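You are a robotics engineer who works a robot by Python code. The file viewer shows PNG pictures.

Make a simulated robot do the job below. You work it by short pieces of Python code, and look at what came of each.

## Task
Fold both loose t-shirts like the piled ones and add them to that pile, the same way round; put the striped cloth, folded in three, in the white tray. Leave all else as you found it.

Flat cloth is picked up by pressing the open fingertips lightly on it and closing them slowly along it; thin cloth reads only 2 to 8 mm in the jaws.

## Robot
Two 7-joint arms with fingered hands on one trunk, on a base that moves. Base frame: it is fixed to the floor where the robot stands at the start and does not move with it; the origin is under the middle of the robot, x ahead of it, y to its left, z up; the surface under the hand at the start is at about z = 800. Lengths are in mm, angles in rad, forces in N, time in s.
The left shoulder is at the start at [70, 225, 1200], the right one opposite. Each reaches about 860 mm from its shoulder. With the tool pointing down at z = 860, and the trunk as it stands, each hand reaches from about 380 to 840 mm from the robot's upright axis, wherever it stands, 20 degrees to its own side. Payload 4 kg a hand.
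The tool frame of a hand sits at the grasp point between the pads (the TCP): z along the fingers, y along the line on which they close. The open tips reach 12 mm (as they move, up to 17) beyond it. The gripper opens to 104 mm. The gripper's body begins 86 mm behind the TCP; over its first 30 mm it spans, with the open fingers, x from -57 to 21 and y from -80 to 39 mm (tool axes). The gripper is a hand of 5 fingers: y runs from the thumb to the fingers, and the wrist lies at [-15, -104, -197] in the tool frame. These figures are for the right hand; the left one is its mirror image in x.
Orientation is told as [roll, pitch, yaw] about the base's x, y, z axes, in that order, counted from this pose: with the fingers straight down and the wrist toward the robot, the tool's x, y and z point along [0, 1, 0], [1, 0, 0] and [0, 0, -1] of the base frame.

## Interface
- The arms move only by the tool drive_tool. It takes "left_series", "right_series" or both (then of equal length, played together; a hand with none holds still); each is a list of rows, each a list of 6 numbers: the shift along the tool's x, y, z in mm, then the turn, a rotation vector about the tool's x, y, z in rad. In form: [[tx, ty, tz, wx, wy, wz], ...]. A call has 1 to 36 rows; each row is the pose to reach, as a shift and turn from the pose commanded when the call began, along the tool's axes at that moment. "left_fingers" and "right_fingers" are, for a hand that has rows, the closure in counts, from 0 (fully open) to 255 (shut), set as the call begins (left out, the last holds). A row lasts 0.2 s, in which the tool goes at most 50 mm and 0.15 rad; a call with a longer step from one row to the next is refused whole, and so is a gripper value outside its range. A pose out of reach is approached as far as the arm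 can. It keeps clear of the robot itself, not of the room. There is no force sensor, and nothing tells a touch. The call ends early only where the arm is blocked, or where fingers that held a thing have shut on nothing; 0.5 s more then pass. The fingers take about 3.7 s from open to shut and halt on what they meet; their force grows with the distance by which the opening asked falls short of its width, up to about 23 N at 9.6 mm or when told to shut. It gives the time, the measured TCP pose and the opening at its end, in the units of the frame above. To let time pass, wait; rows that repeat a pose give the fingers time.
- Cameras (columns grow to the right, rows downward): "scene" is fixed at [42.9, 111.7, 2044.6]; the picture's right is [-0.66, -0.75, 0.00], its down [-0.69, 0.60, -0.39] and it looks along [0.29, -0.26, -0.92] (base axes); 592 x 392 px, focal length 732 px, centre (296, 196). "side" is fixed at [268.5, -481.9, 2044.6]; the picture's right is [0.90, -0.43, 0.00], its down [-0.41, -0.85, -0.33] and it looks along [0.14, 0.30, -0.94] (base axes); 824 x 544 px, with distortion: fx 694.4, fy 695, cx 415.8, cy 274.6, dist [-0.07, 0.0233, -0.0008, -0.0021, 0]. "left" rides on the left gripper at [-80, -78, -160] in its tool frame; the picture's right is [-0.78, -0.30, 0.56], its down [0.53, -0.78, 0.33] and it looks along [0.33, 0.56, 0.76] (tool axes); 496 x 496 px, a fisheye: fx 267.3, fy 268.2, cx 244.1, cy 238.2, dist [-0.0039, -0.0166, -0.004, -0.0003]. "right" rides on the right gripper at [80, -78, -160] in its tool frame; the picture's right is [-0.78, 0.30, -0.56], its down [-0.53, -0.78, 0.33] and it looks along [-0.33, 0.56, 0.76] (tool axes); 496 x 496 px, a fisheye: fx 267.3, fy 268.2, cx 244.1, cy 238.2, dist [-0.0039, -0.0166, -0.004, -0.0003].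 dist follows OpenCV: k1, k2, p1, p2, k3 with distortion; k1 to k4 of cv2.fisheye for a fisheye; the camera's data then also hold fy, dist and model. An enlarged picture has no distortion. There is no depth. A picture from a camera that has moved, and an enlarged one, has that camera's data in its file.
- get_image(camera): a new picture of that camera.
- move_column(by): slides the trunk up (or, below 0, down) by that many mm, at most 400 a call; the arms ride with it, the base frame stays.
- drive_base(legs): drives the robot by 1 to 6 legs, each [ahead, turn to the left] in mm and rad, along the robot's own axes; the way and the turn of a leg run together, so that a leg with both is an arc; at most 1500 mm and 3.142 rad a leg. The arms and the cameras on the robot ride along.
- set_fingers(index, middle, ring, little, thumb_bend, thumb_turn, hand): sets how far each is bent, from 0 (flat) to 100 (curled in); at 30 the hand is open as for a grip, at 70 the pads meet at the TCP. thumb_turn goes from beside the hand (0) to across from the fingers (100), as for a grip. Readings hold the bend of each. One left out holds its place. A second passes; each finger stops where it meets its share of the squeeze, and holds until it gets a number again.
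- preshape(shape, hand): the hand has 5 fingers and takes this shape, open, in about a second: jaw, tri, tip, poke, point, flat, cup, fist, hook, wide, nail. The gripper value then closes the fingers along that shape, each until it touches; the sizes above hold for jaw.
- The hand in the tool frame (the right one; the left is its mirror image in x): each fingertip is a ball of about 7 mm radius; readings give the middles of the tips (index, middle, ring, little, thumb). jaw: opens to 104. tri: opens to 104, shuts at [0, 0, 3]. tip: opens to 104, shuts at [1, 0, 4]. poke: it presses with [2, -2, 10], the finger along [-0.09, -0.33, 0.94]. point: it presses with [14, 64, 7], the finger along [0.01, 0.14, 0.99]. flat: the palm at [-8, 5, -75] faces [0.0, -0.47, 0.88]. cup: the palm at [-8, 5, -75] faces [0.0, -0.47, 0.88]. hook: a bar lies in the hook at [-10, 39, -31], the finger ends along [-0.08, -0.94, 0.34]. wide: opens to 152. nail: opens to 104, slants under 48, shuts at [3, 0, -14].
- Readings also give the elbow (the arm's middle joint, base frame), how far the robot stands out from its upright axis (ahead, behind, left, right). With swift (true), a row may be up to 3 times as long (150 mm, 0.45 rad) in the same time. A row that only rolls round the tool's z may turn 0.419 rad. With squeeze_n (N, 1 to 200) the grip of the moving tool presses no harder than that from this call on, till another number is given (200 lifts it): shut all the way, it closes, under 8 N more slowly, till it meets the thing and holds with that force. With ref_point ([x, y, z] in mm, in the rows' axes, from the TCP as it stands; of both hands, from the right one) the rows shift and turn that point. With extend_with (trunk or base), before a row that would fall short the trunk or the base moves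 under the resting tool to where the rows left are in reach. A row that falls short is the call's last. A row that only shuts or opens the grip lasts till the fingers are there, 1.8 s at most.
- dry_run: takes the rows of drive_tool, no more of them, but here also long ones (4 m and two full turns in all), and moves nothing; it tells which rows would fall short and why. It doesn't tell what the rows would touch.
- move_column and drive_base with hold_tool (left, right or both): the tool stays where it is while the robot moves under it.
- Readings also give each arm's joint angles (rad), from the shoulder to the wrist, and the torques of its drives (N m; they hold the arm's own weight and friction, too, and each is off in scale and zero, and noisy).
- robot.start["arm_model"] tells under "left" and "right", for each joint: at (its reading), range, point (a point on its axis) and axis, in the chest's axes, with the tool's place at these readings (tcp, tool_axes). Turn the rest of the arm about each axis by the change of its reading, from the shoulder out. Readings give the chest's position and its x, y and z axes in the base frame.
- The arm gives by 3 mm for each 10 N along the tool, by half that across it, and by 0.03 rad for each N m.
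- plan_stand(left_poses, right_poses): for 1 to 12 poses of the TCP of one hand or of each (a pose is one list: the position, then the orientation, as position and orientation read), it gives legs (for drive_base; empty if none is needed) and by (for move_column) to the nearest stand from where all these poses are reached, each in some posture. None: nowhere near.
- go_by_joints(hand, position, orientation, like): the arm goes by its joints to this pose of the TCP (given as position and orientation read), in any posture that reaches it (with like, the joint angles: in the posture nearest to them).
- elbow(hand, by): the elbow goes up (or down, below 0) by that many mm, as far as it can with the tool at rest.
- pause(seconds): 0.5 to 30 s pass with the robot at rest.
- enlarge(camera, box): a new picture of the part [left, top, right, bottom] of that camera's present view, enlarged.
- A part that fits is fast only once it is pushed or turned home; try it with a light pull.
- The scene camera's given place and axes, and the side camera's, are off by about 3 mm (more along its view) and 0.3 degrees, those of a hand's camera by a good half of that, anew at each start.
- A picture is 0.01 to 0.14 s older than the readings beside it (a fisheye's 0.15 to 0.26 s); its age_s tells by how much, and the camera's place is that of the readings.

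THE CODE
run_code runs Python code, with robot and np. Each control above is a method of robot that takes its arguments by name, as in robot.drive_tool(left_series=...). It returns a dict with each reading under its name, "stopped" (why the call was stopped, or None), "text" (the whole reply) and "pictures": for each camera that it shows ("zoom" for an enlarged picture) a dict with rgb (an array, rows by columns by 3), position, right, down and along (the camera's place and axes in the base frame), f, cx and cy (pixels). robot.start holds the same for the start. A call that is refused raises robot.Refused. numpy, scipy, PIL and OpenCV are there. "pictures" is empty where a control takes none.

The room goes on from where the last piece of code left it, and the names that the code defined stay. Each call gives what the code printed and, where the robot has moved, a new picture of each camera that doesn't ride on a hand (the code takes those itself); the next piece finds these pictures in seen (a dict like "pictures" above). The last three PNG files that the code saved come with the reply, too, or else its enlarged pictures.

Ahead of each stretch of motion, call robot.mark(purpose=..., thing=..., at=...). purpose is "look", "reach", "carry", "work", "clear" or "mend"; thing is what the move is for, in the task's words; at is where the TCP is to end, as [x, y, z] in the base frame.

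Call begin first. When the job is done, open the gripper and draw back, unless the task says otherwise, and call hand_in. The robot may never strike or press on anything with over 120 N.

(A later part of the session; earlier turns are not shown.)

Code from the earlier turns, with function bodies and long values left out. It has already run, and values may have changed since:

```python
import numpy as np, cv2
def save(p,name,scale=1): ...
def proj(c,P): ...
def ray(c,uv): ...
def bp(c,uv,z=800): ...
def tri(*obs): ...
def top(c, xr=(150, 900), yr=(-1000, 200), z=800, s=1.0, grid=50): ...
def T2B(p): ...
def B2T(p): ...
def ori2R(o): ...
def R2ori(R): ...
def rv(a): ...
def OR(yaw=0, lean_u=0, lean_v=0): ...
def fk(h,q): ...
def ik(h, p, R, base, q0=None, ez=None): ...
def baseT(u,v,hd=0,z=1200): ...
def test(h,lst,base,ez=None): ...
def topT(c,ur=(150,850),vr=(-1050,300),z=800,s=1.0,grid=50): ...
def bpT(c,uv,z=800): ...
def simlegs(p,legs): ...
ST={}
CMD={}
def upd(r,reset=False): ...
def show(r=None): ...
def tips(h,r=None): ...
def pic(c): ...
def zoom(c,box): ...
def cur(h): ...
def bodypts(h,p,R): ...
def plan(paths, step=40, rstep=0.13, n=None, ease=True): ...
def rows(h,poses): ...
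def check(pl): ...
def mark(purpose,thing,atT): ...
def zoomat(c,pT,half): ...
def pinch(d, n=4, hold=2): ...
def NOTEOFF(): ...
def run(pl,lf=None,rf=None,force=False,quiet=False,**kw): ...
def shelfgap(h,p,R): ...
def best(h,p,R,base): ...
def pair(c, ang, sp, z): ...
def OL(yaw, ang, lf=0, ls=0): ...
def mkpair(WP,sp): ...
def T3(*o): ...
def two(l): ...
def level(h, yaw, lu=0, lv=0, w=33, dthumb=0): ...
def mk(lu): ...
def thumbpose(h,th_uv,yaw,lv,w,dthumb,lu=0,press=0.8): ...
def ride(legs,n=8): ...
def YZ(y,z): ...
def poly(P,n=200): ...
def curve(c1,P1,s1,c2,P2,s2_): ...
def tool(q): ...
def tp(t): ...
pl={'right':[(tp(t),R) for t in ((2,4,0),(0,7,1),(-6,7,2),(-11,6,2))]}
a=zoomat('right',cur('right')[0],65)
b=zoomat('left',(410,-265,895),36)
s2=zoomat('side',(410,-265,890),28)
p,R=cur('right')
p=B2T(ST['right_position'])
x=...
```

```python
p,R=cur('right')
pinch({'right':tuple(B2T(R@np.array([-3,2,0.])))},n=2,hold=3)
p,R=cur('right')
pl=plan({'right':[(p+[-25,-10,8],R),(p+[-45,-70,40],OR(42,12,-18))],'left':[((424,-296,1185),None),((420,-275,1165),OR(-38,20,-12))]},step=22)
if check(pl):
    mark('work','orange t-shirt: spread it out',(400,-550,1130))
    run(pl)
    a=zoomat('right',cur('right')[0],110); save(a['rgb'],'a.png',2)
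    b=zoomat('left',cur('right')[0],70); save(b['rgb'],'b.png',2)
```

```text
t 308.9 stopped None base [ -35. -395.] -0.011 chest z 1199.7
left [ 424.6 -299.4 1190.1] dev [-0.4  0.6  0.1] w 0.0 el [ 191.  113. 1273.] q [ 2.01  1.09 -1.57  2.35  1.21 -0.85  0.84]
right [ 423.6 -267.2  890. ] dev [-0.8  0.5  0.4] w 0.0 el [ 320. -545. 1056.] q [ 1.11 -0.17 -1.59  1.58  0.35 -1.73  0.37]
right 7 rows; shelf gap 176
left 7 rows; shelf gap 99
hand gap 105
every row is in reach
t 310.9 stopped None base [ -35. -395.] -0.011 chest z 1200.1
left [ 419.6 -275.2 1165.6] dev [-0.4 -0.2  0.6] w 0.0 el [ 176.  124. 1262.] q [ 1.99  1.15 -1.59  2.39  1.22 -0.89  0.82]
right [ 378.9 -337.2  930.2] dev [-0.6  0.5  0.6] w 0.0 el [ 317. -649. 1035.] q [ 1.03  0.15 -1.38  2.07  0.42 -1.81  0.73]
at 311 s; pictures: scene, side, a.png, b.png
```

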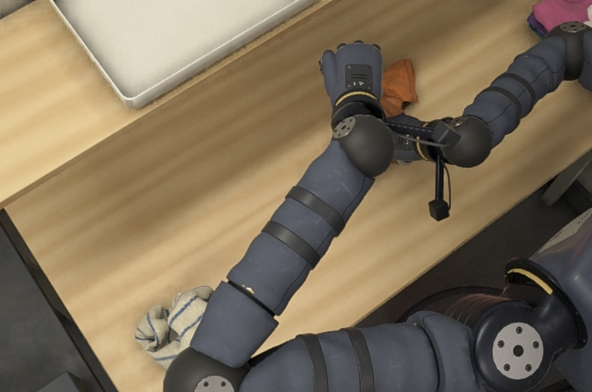

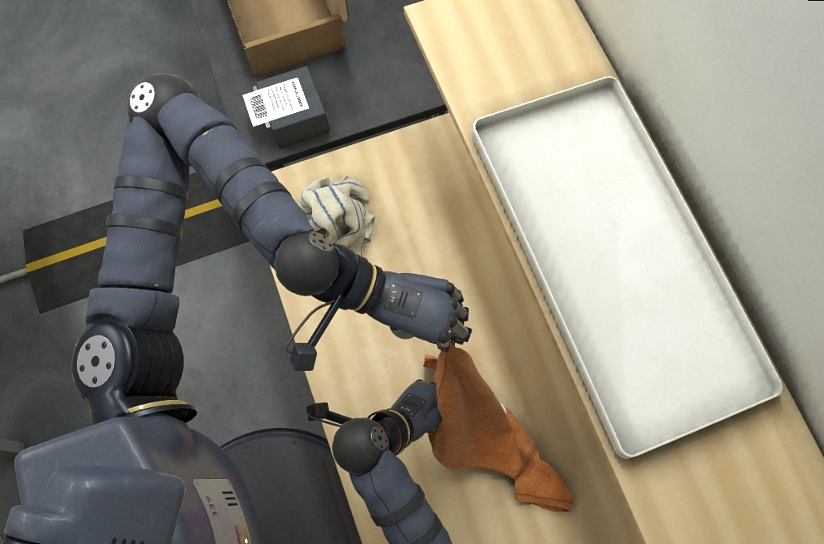

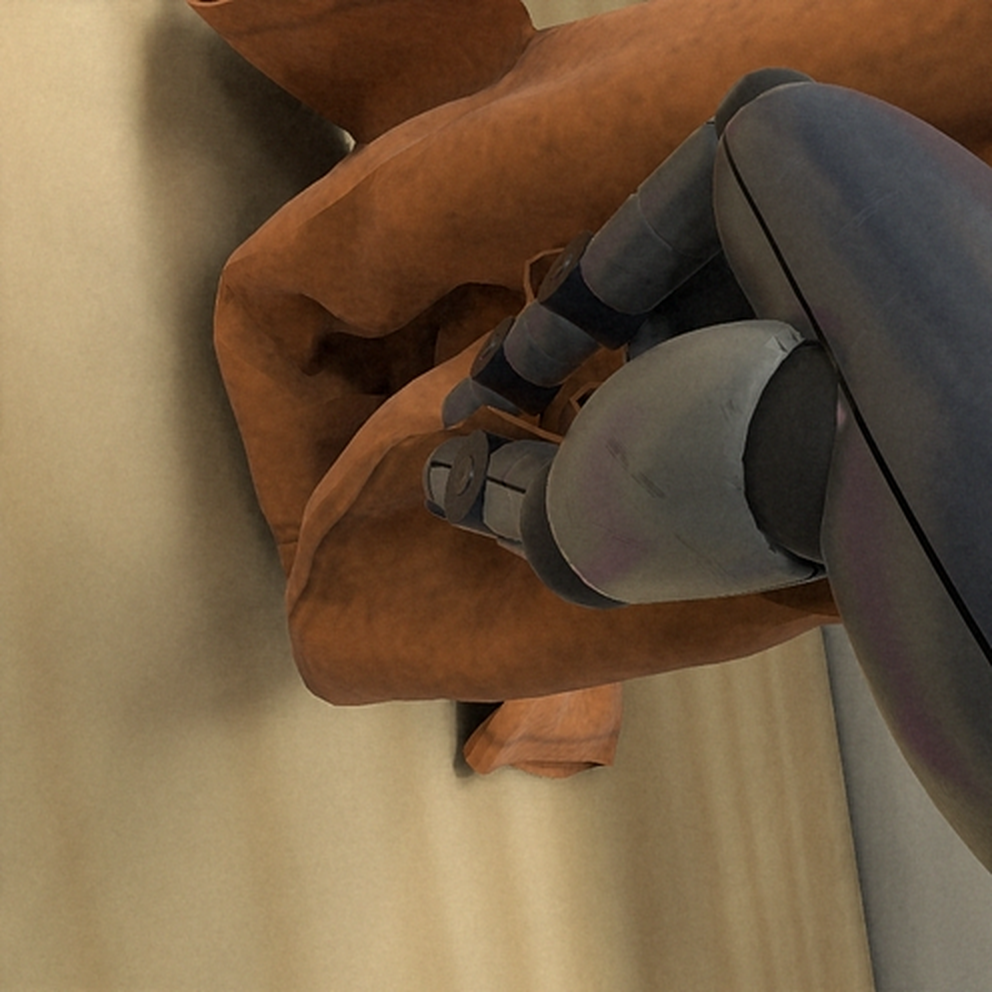

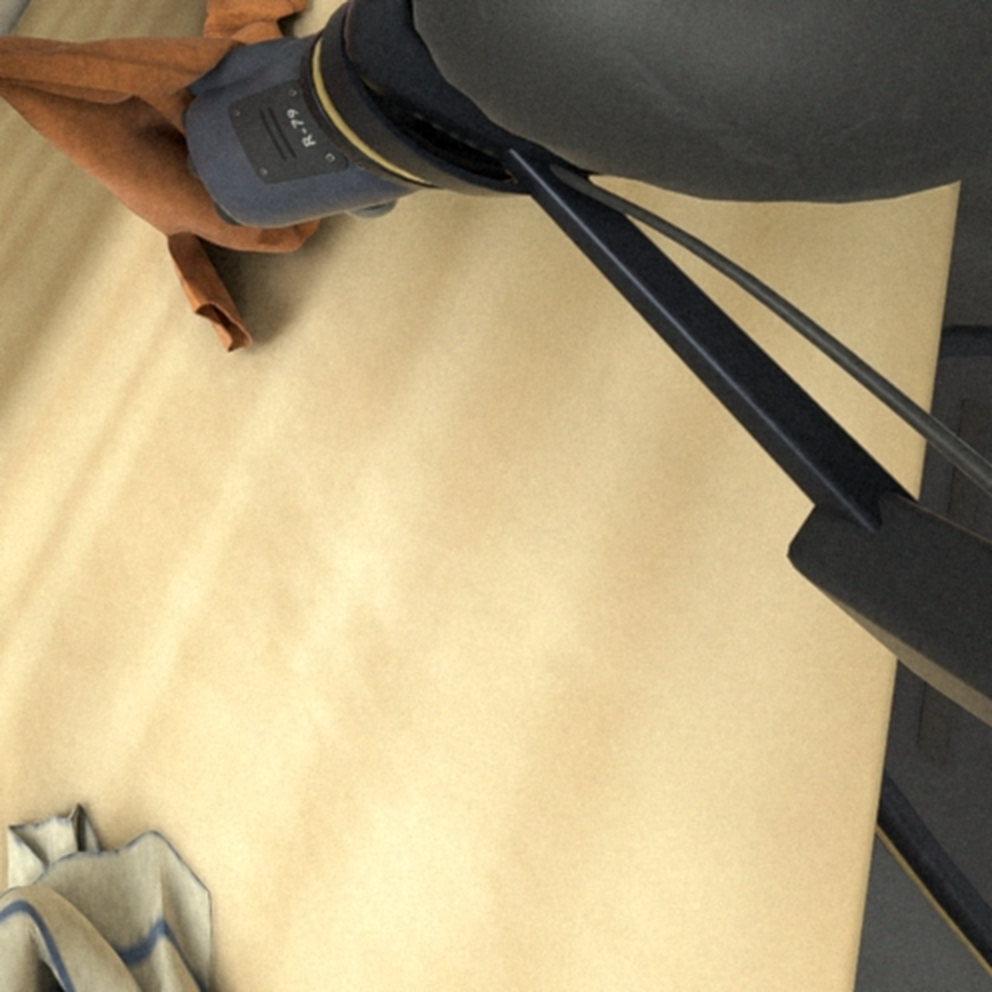

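```python
P={'right':[((372,-440,1010),OR(50,8,0)),((378,-520,1130),OR(58,12,10)),((385,-545,1255),OR(62,20,12))],
   'left':[((405,-262,1170),OR(-34,20,-10)),((392,-255,1205),OR(-30,20,-10)),((385,-252,1255),OR(-28,22,-10))]}
pl=plan(P,step=36)
print('max spacing',max(np.linalg.norm(a_[0]-b_[0]) for a_,b_ in zip(pl['left'],pl['right'])))
if check(pl):
    run(pl)
    l=pic('left'); r=pic('right'); save(np.hstack([l['rgb'],r['rgb']]),'hands.png',1.5)
    s=zoomat('scene',(390,-400,1050),130); save(s['rgb'],'a.png',1.6)
    s2=zoomat('side',(390,-400,1100),150); save(s2['rgb'],'b.png',1.2)
```

```text
max spacing 293.0
right 13 rows; shelf gap 127
left 13 rows; shelf gap 101
hand gap 115
every row is in reach
t 314.4 stopped None base [ -35. -395.] -0.011 chest z 1199.5
left [ 384.3 -251.8 1255.5] dev [-0.7  0.2  0.5] w 0.0 el [ 155.  124. 1295.] q [ 2.23  1.15 -1.45  2.37  1.48 -1.15  0.91]
right [ 384.4 -544.6 1255. ] dev [-0.6  0.4  0. ] w 0.0 el [ 232. -881. 1172.] q [ 1.35  0.94 -0.46  2.18  1.7  -1.43  0.08]
at 316 s; pictures: scene, side, hands.png, a.png, b.png
```

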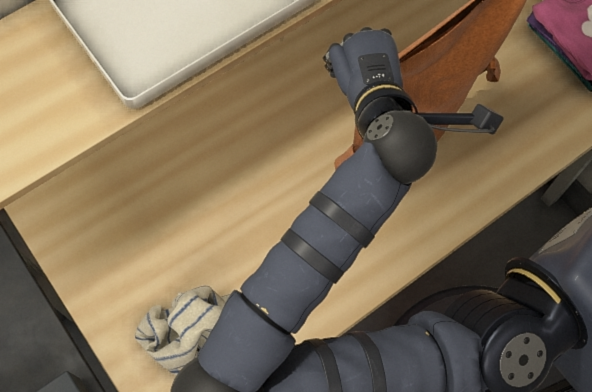

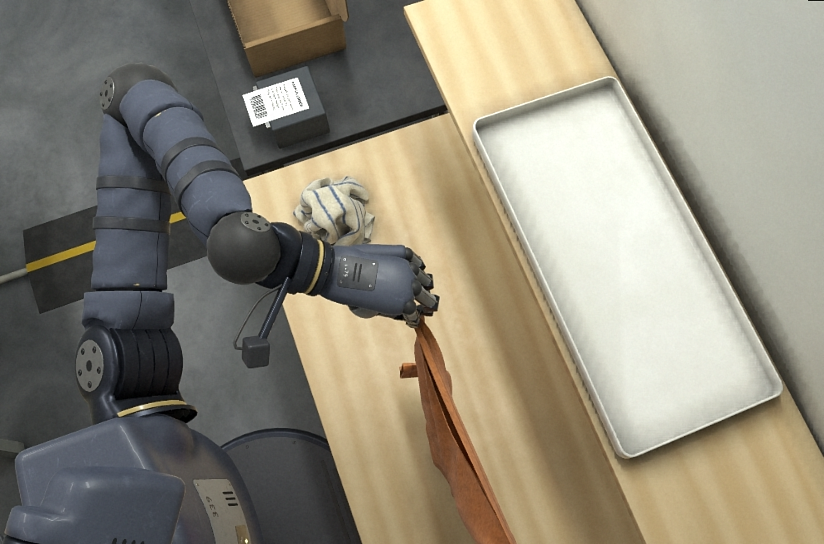

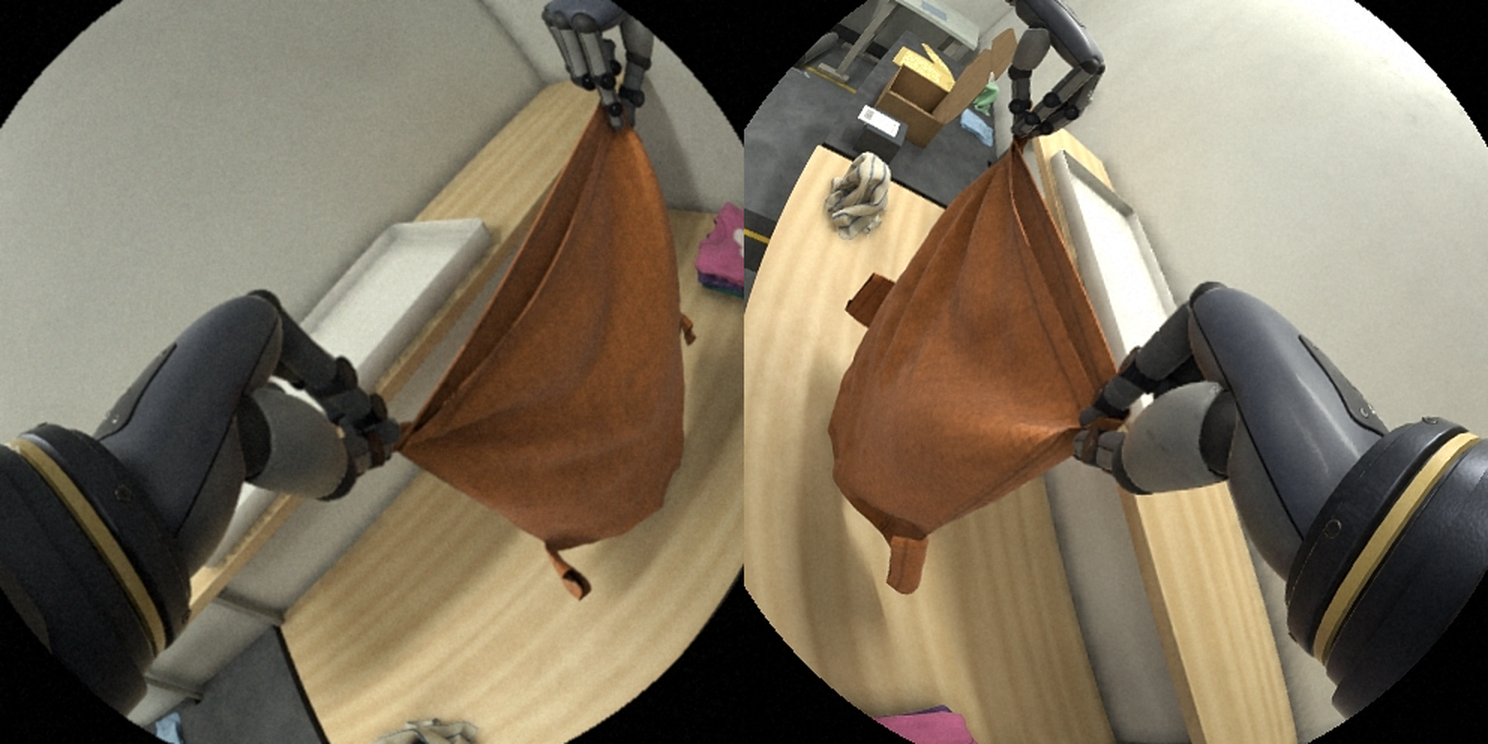

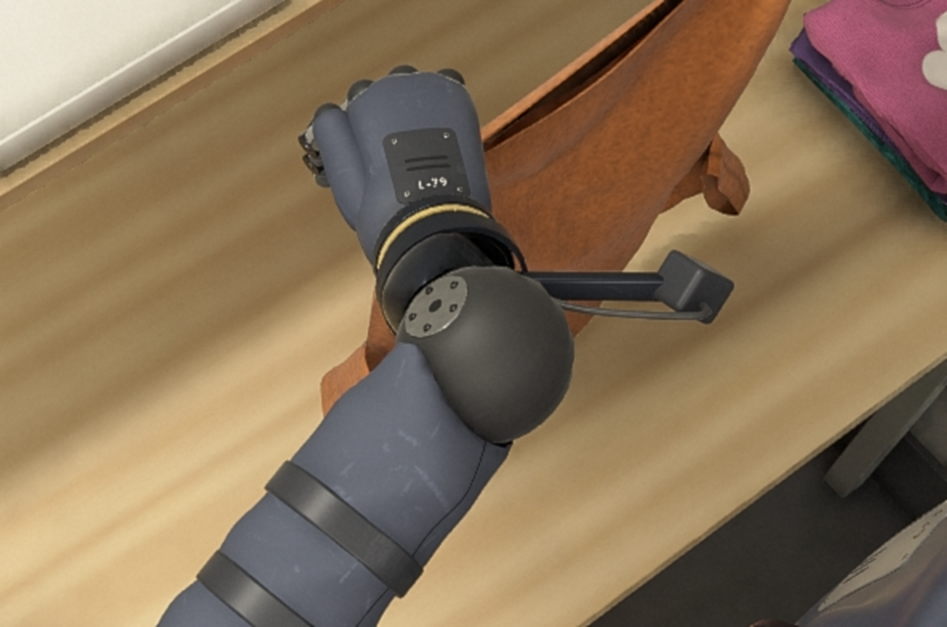

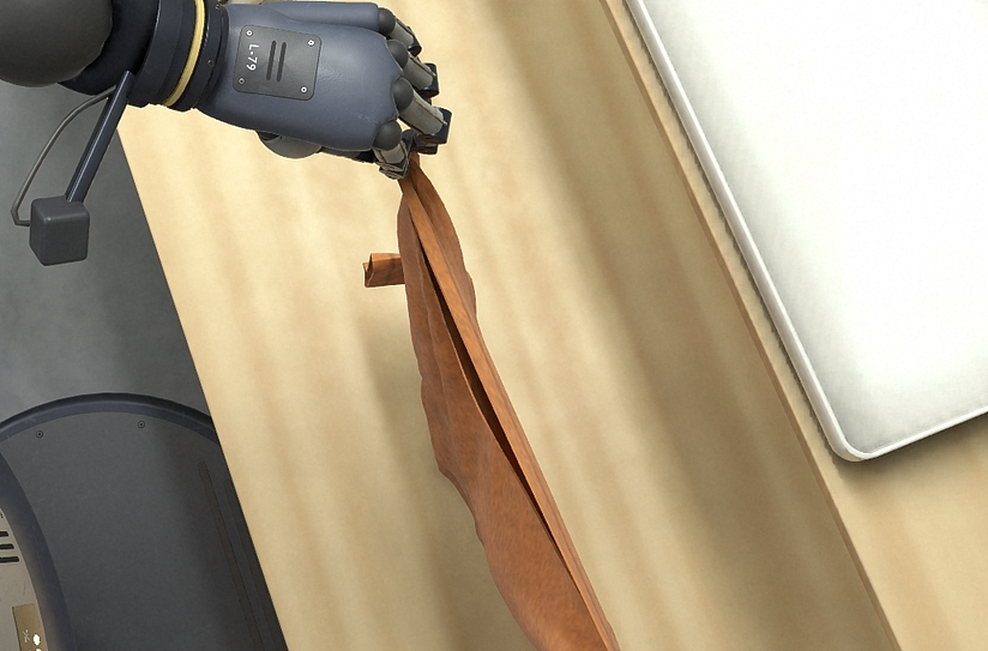

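```python
rr=robot.drive_base(legs=[[-240,0]]); upd(rr,True); show()
P={'left':[((150,-250,1050),OR(-24,12,-10)),((150,-252,880),OR(-20,8,-10)),((185,-254,845),OR(-20,8,-10))],
   'right':[((150,-541,1050),OR(62,8,8)),((150,-543,880),OR(62,5,6)),((185,-545,845),OR(62,5,6))]}
pl=plan(P,step=42)
if check(pl):
    run(pl)
    l=pic('left'); r=pic('right'); save(np.hstack([l['rgb'],r['rgb']]),'hands.png',1.5)
```

```text
t 320.6 stopped None base [-272. -392.] -0.008 chest z 1199.5
left [ 145.7 -250.5 1255.7] dev [0. 0. 0.] w 0.0 el [ -83.  126. 1295.] q [ 2.23  1.15 -1.45  2.37  1.48 -1.15  0.91]
right [ 145.6 -542.9 1255.7] dev [0. 0. 0.] w 0.0 el [  -5. -878. 1172.] q [ 1.35  0.94 -0.46  2.18  1.7  -1.43  0.08]
left 12 rows; shelf gap 342
right 12 rows; shelf gap 332
hand gap 217
left hand would fall short: row 4, 5, 6, 7, 8, 9, 10 (row 4: joint 4 at its end (1 is at the shoulder); short by 31.0 mm and 0.017 rad; another posture of the arm reaches the last pose; with extend_with the robot looks for a place from which the rows are in reach)
at 321 s; pictures: scene, side
```

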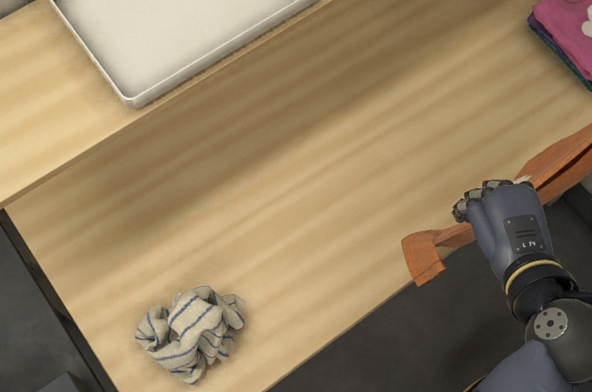

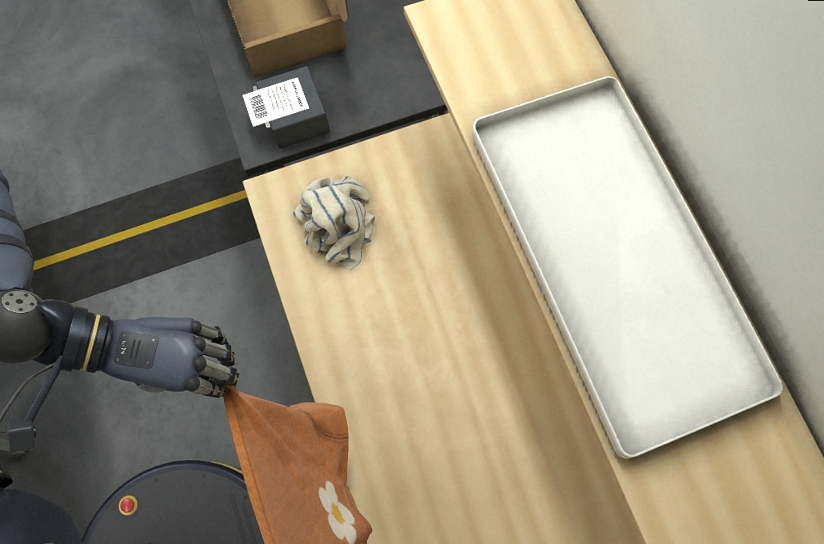

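```python
l=pic('left'); r=pic('right'); save(np.hstack([l['rgb'],r['rgb']]),'hands.png',1.5)
P={'left':[((135,-250,1180),OR(-30,5,-8)),((132,-250,1050),OR(-30,-4,-8)),((140,-252,900),OR(-26,-2,-8)),((185,-254,848),OR(-20,5,-10))],
   'right':[((135,-541,1180),OR(62,8,8)),((132,-541,1050),OR(62,2,8)),((140,-543,900),OR(62,2,6)),((185,-545,848),OR(62,5,6))]}
pl=plan(P,step=42)
ok=check(pl)
```

```text
left 13 rows; shelf gap 348
right 13 rows; shelf gap 333
hand gap 209
every row is in reach
at 325 s; pictures: scene, side, hands.png
```

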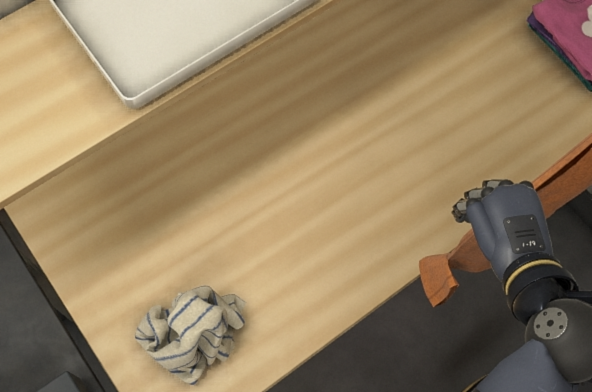

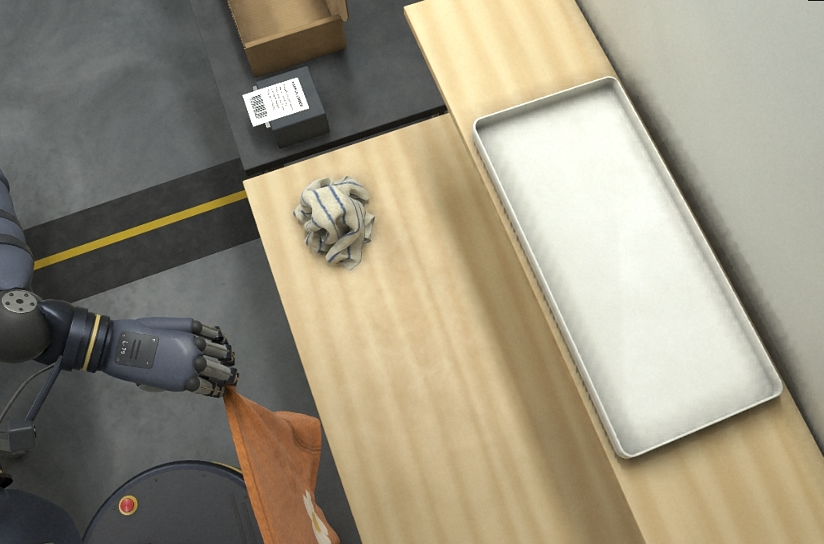

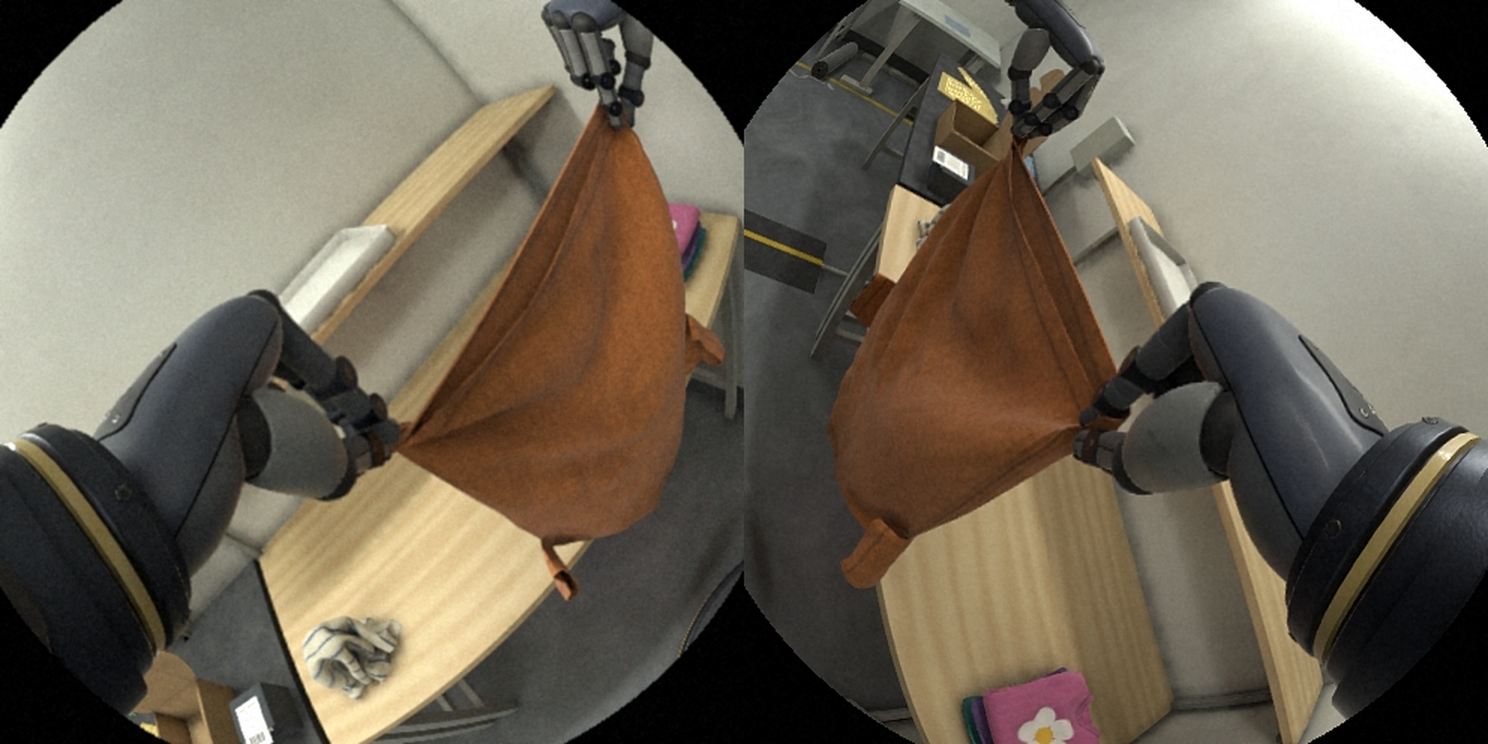

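```python
upd(robot.pause(seconds=2))
run(pl)
l=pic('left'); r=pic('right'); save(np.hstack([l['rgb'],r['rgb']]),'hands.png',1.5)
```

```text
t 331.9 stopped None base [-272. -392.] -0.008 chest z 1199.4
left [ 185.8 -254.8  847.7] dev [ 0.8 -0.8 -0.3] w 0.0 el [ -21.  102. 1134.] q [ 1.25  1.01 -1.85  2.19  0.29 -0.79  1.44]
right [ 185.8 -545.1  847.6] dev [ 0.8 -0.1 -0.4] w 0.0 el [ -94. -876. 1026.] q [ 0.51  0.94 -0.82  1.99  1.22 -0.87 -0.36]
at 332 s; pictures: scene, side, hands.png
```

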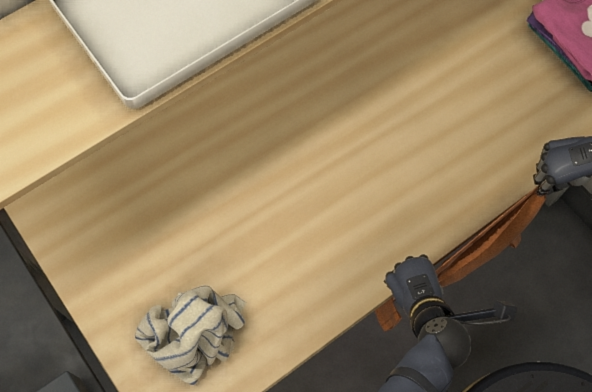

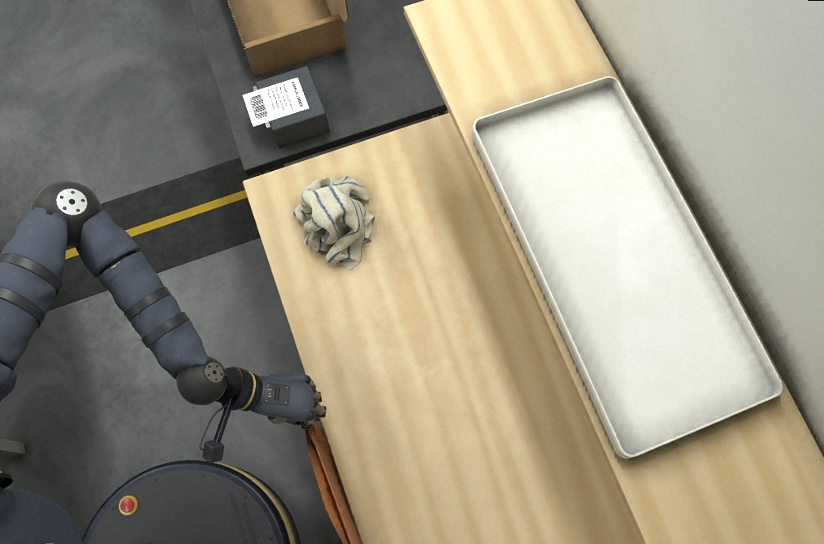

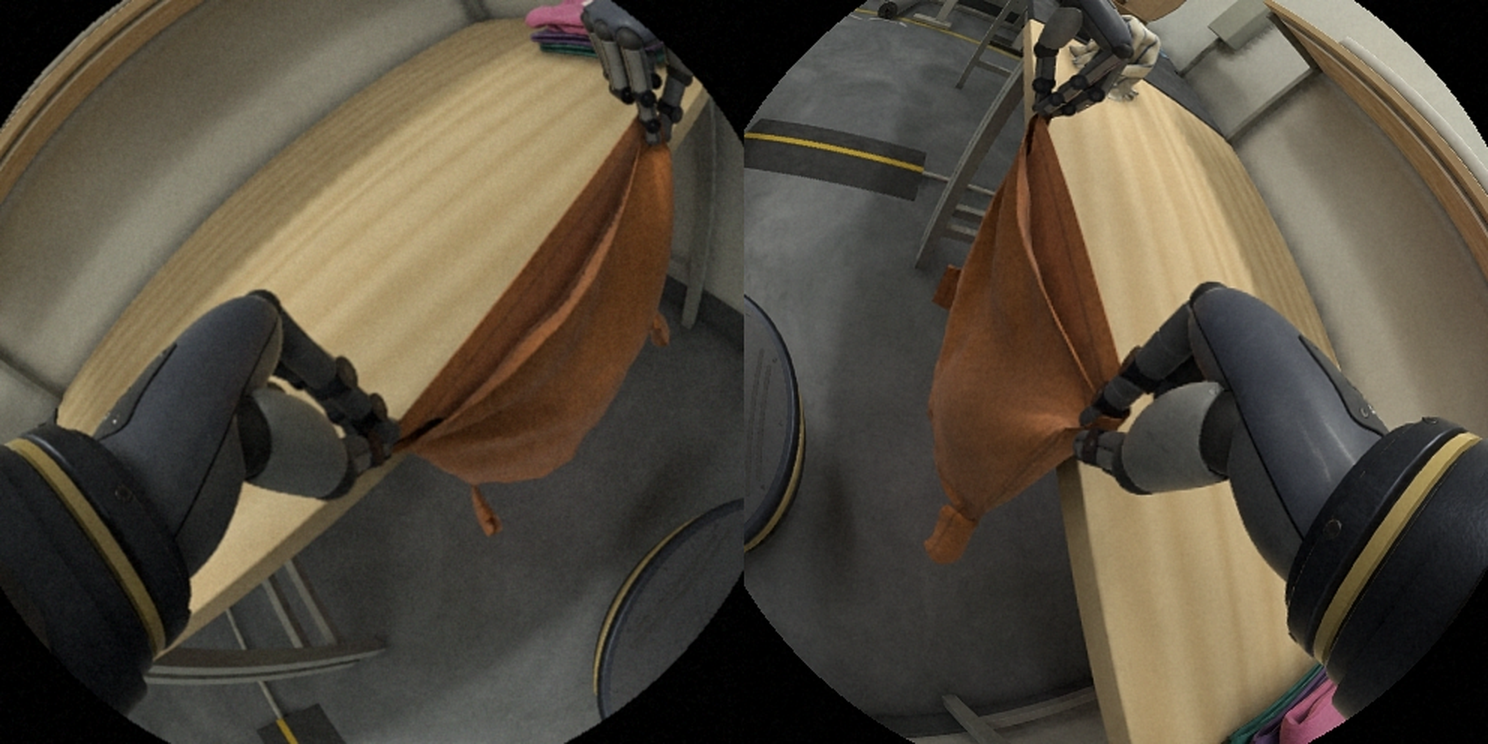

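```python
P={'left':[((310,-254,836),OR(-20,8,-10))],'right':[((310,-546,836),OR(62,8,6))]}
pl=plan(P,step=25)
if check(pl):
    run(pl,quiet=True)
    rr=robot.drive_base(legs=[[215,0]]); upd(rr,True); show()
    P={'left':[((672,-253,828),OR(-20,20,-8))],'right':[((672,-545,828),OR(62,22,4))]}
    pl=plan(P,step=22); ok=check(pl)
```

```text
left 7 rows; shelf gap 286
right 7 rows; shelf gap 282
hand gap 219
every row is in reach
t 338.8 stopped None base [ -55. -392.] -0.005 chest z 1199.4
left [ 526.1 -257.2  836.8] dev [0. 0. 0.] w 0.0 el [ 248.   57. 1137.] q [ 1.33  0.82 -1.86  1.76  0.47 -0.56  1.3 ]
right [ 524.7 -549.2  836.3] dev [0. 0. 0.] w 0.0 el [ 192. -818. 1009.] q [ 0.72  0.69 -0.83  1.52  1.35 -0.92 -0.68]
left 9 rows; shelf gap 58
right 9 rows; shelf gap 77
hand gap 218
every row is in reach
at 339 s; pictures: scene, side
```

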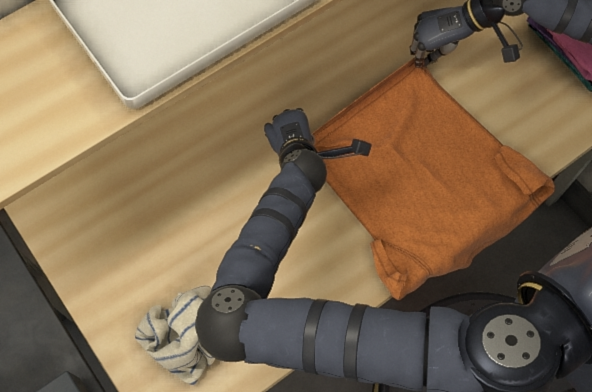

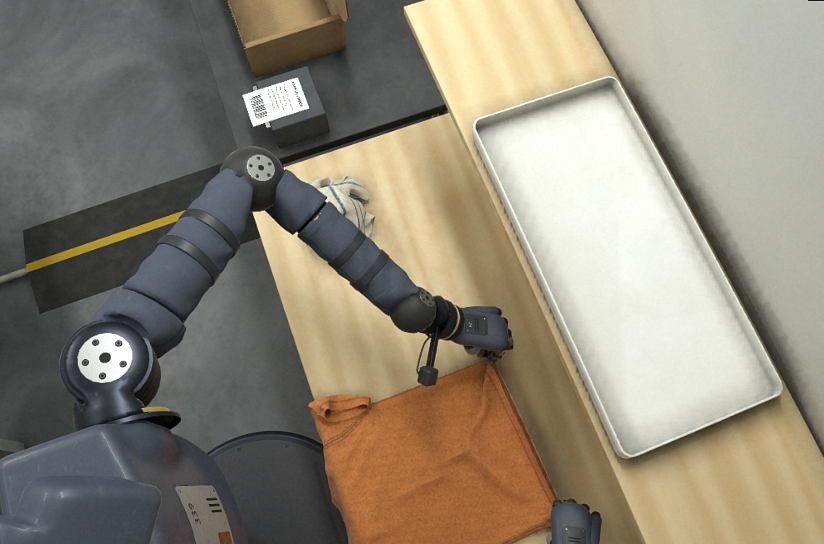

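```python
run(pl)
s=pic('side'); sc=pic('scene')
save(np.hstack([topT(s,(180,760),(-700,-100),803,1.3),topT(sc,(180,760),(-700,-100),803,1.3)]),'top.png',1)
l=pic('left'); r=pic('right'); save(np.hstack([l['rgb'],r['rgb']]),'hands.png',1.5)
```

```text
t 341.4 stopped None base [ -55. -392.] -0.005 chest z 1199.0
left [ 672.7 -253.   826.6] dev [ 0.7 -0.  -1.4] w 0.0 el [ 292.  -16. 1107.] q [ 1.26  0.55 -1.78  1.18  0.34 -0.31  1.29]
right [ 673.4 -544.3  826.9] dev [ 1.4  0.7 -1.1] w 0.0 el [ 266. -725. 1019.] q [ 0.92  0.36 -0.78  0.88  1.42 -0.77 -1.21]
at 341 s; pictures: scene, side, top.png, hands.png
```

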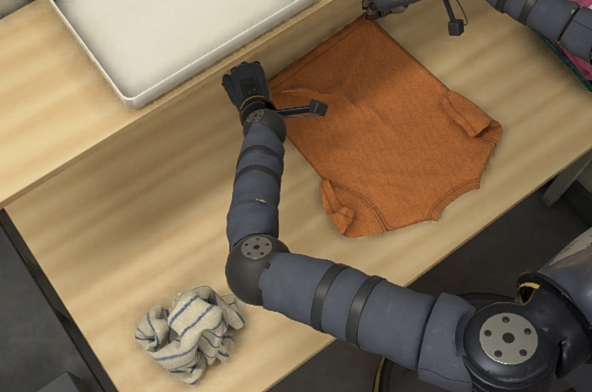

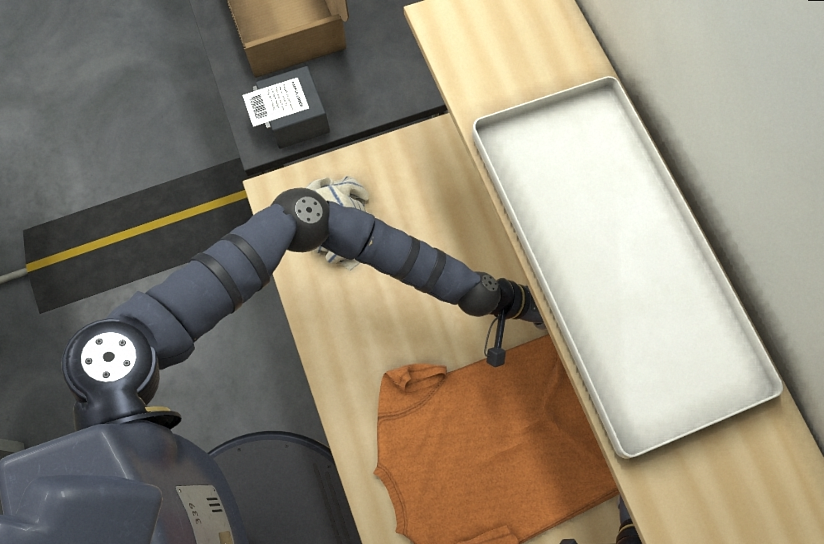

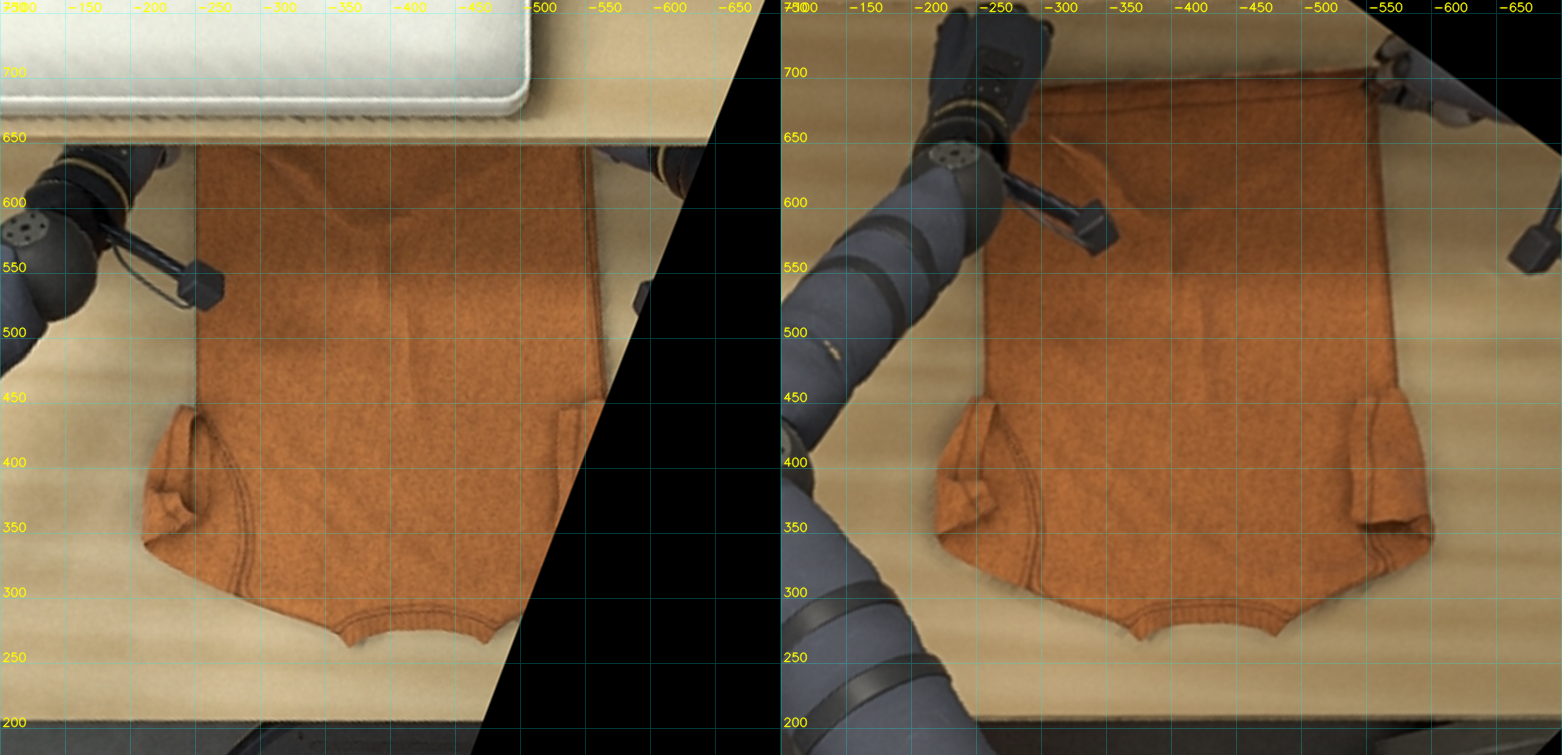

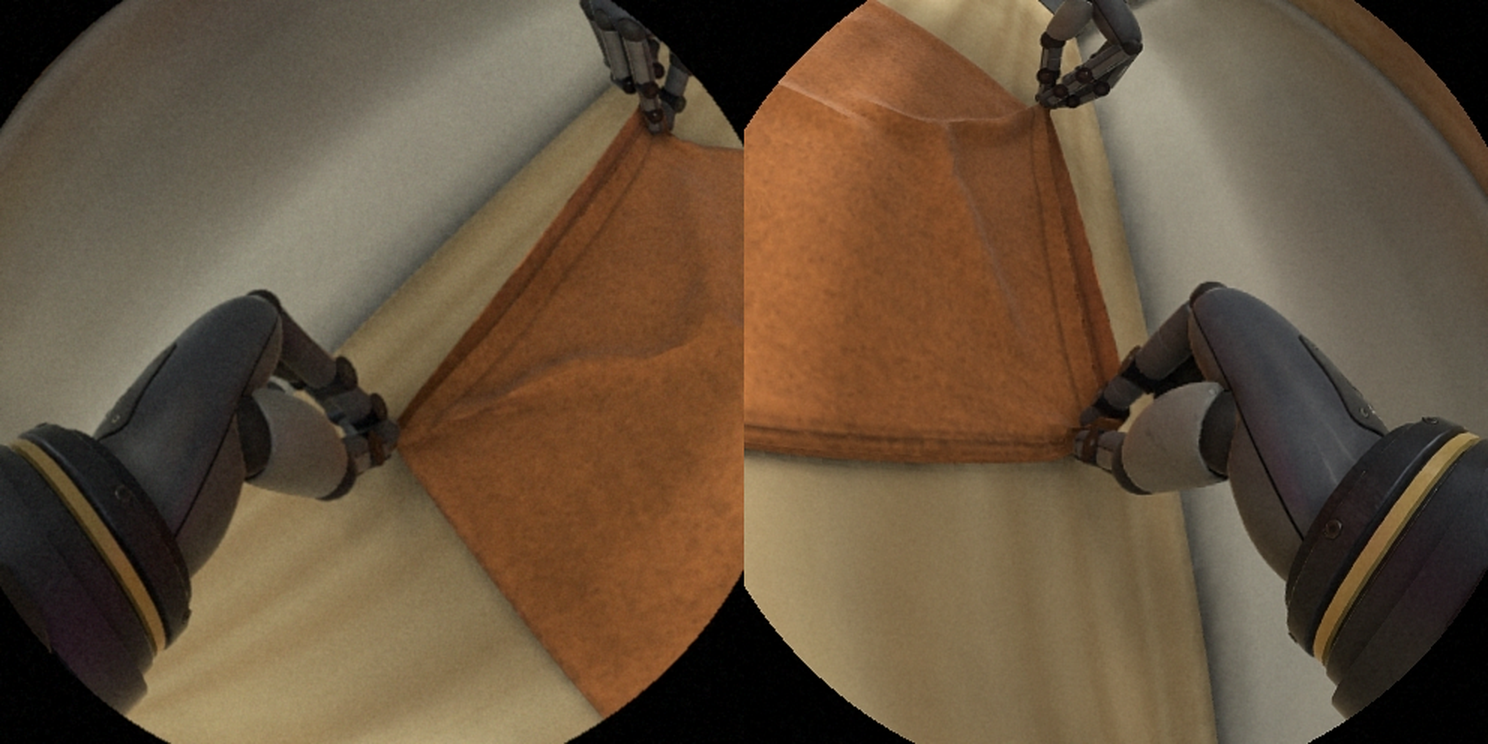

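```python
zs=zoomat('side',(390,-240,810),40); zc=zoomat('scene',(390,-240,810),40)
save(np.hstack([topT(zs,(300,480),(-320,-180),812,4.5,10),topT(zc,(300,480),(-320,-180),812,4.5,10)]),'a.png',1)
save(np.hstack([cv2.resize(zs['rgb'],(824,544)),cv2.resize(zc['rgb'],(822,544))]),'b.png',1)
zc2=zoomat('scene',(400,-560,810),40); save(zc2['rgb'],'c.png',1.5)
```

```text
at 341 s; pictures: a.png, b.png, c.png
```

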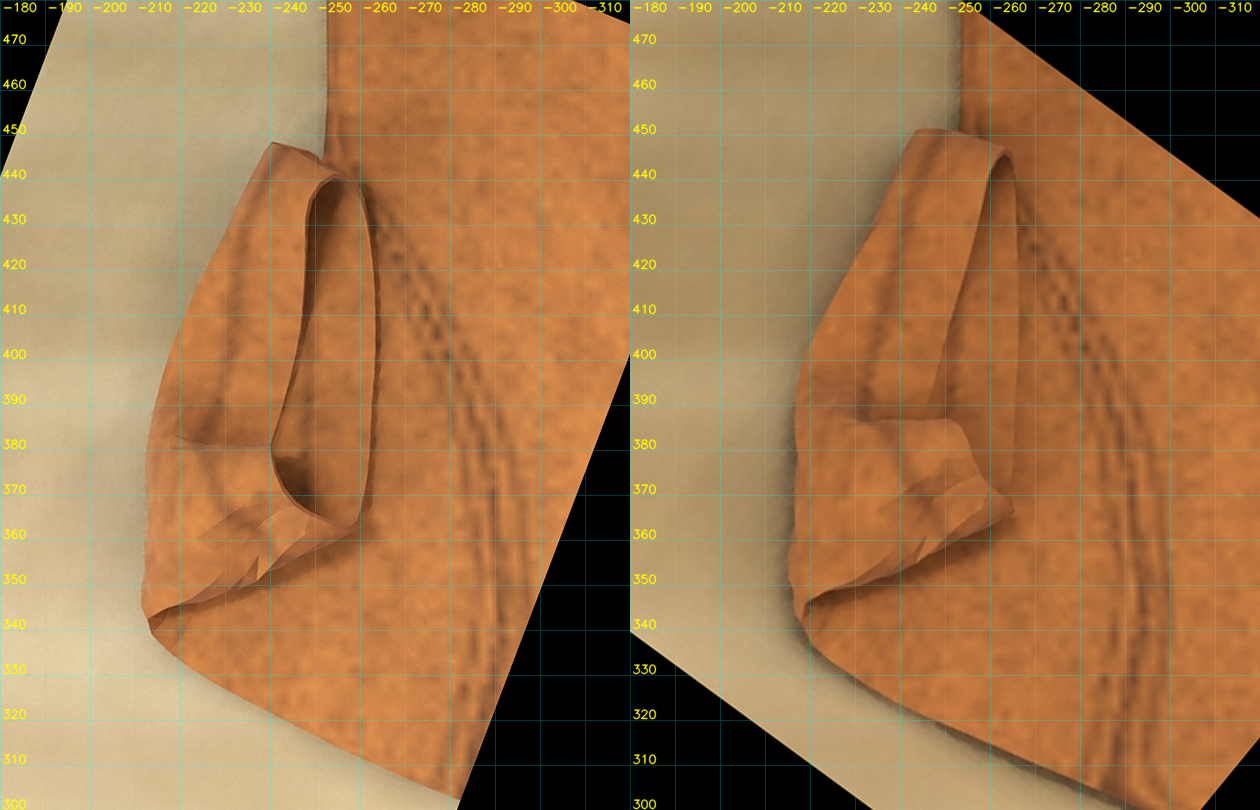

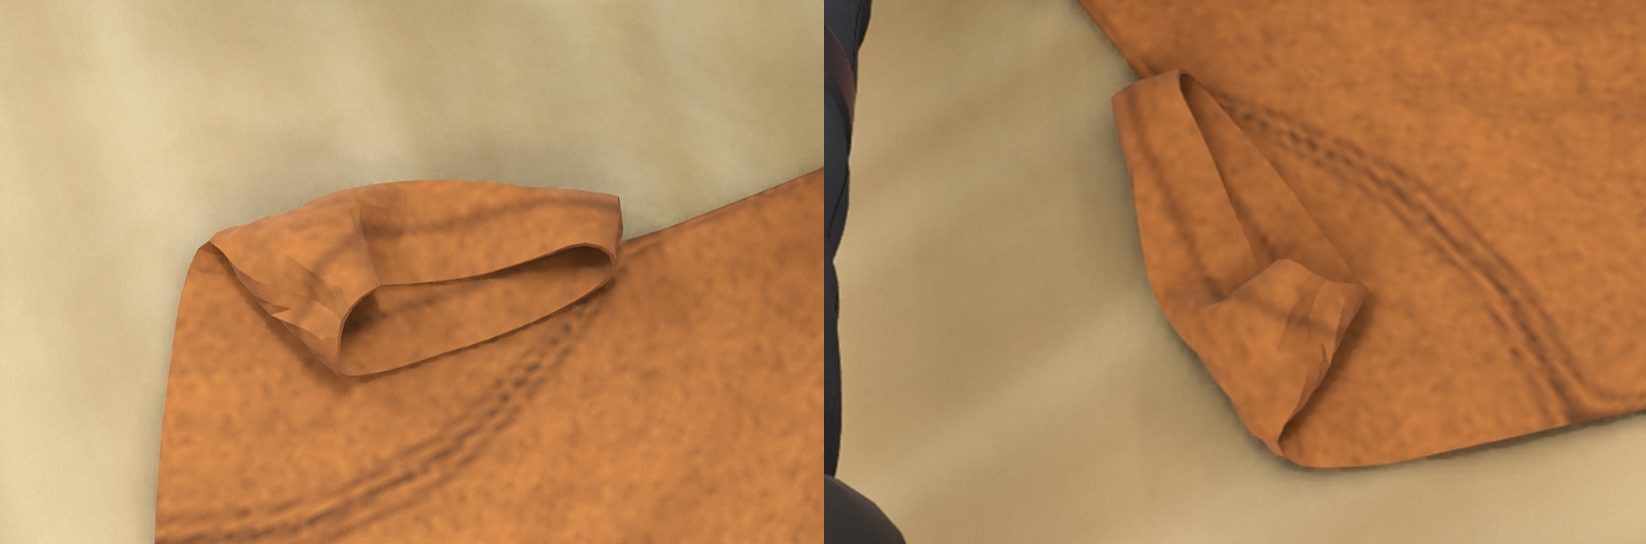

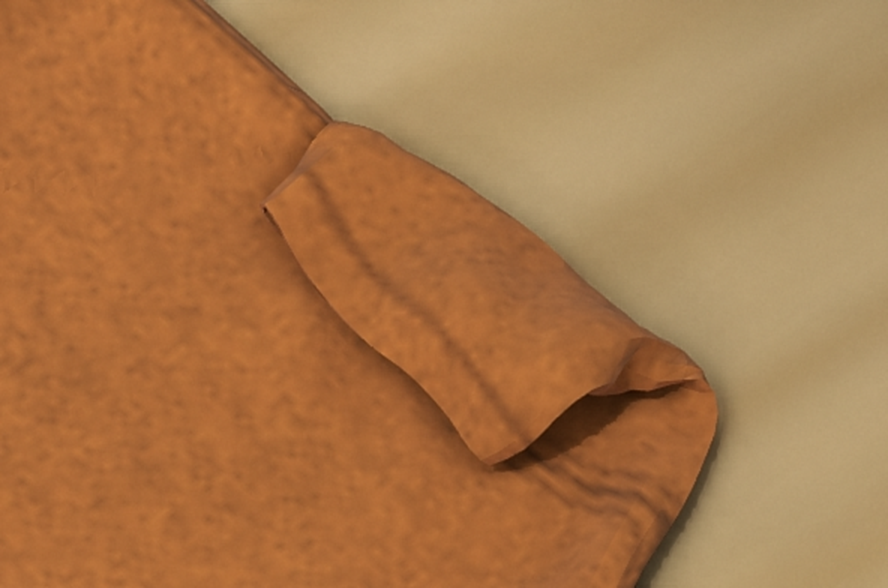

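```python
sx=824/zs['rgb'].shape[1]; sc_=822/zc['rgb'].shape[1]
print(T3((zs,(340,374),sx),(zc,(1366-824,288),sc_)),T3((zs,(380,287),sx),(zc,(1285-824,259),sc_)),T3((zs,(215,243),sx),(zc,(1278-824,443),sc_)))
p,R=cur('right')
gc=np.array([368,-244,818.5]); Rc,_=level('right',18,0,0,36,0)
pre=[(p+d,R) for d in (np.array([1,-2,-5]),np.array([3,-5,-8]),np.array([5,-7,-8]),np.array([6,-8,-2]))]
CM=CMD['right']; CMD['right']=(T2B(pre[-1][0]),R)
pl1=plan({'right':[((665,-548,862),OR(58,20,3)),((520,-410,895),OR(38,8,0)),(gc+[10,-12,58],Rc),(gc+[0,0,28],Rc)]},step=40)
CMD['right']=CM
pl={'right':pre+pl1['right']}
pL,RL=cur('left')
print(min(np.linalg.norm(a_-b_)-ra-rb for p,R in pl['right'] for a_,ra in bodypts('right',p,R) for b_,rb in bodypts('left',pL,RL)))
ok=check(pl)
```

```text
(array([ 362.3, -260.5,  826.4]), [0.3, 0.3]) (array([ 378.9, -245. ,  836.9]), [0.2, 0.2]) (array([ 343.3, -216.1,  822.2]), [0.3, 0.3])
-0.47446976412152253
right 18 rows; shelf gap 46
every row is in reach
at 341 s; pictures: scene, side
```

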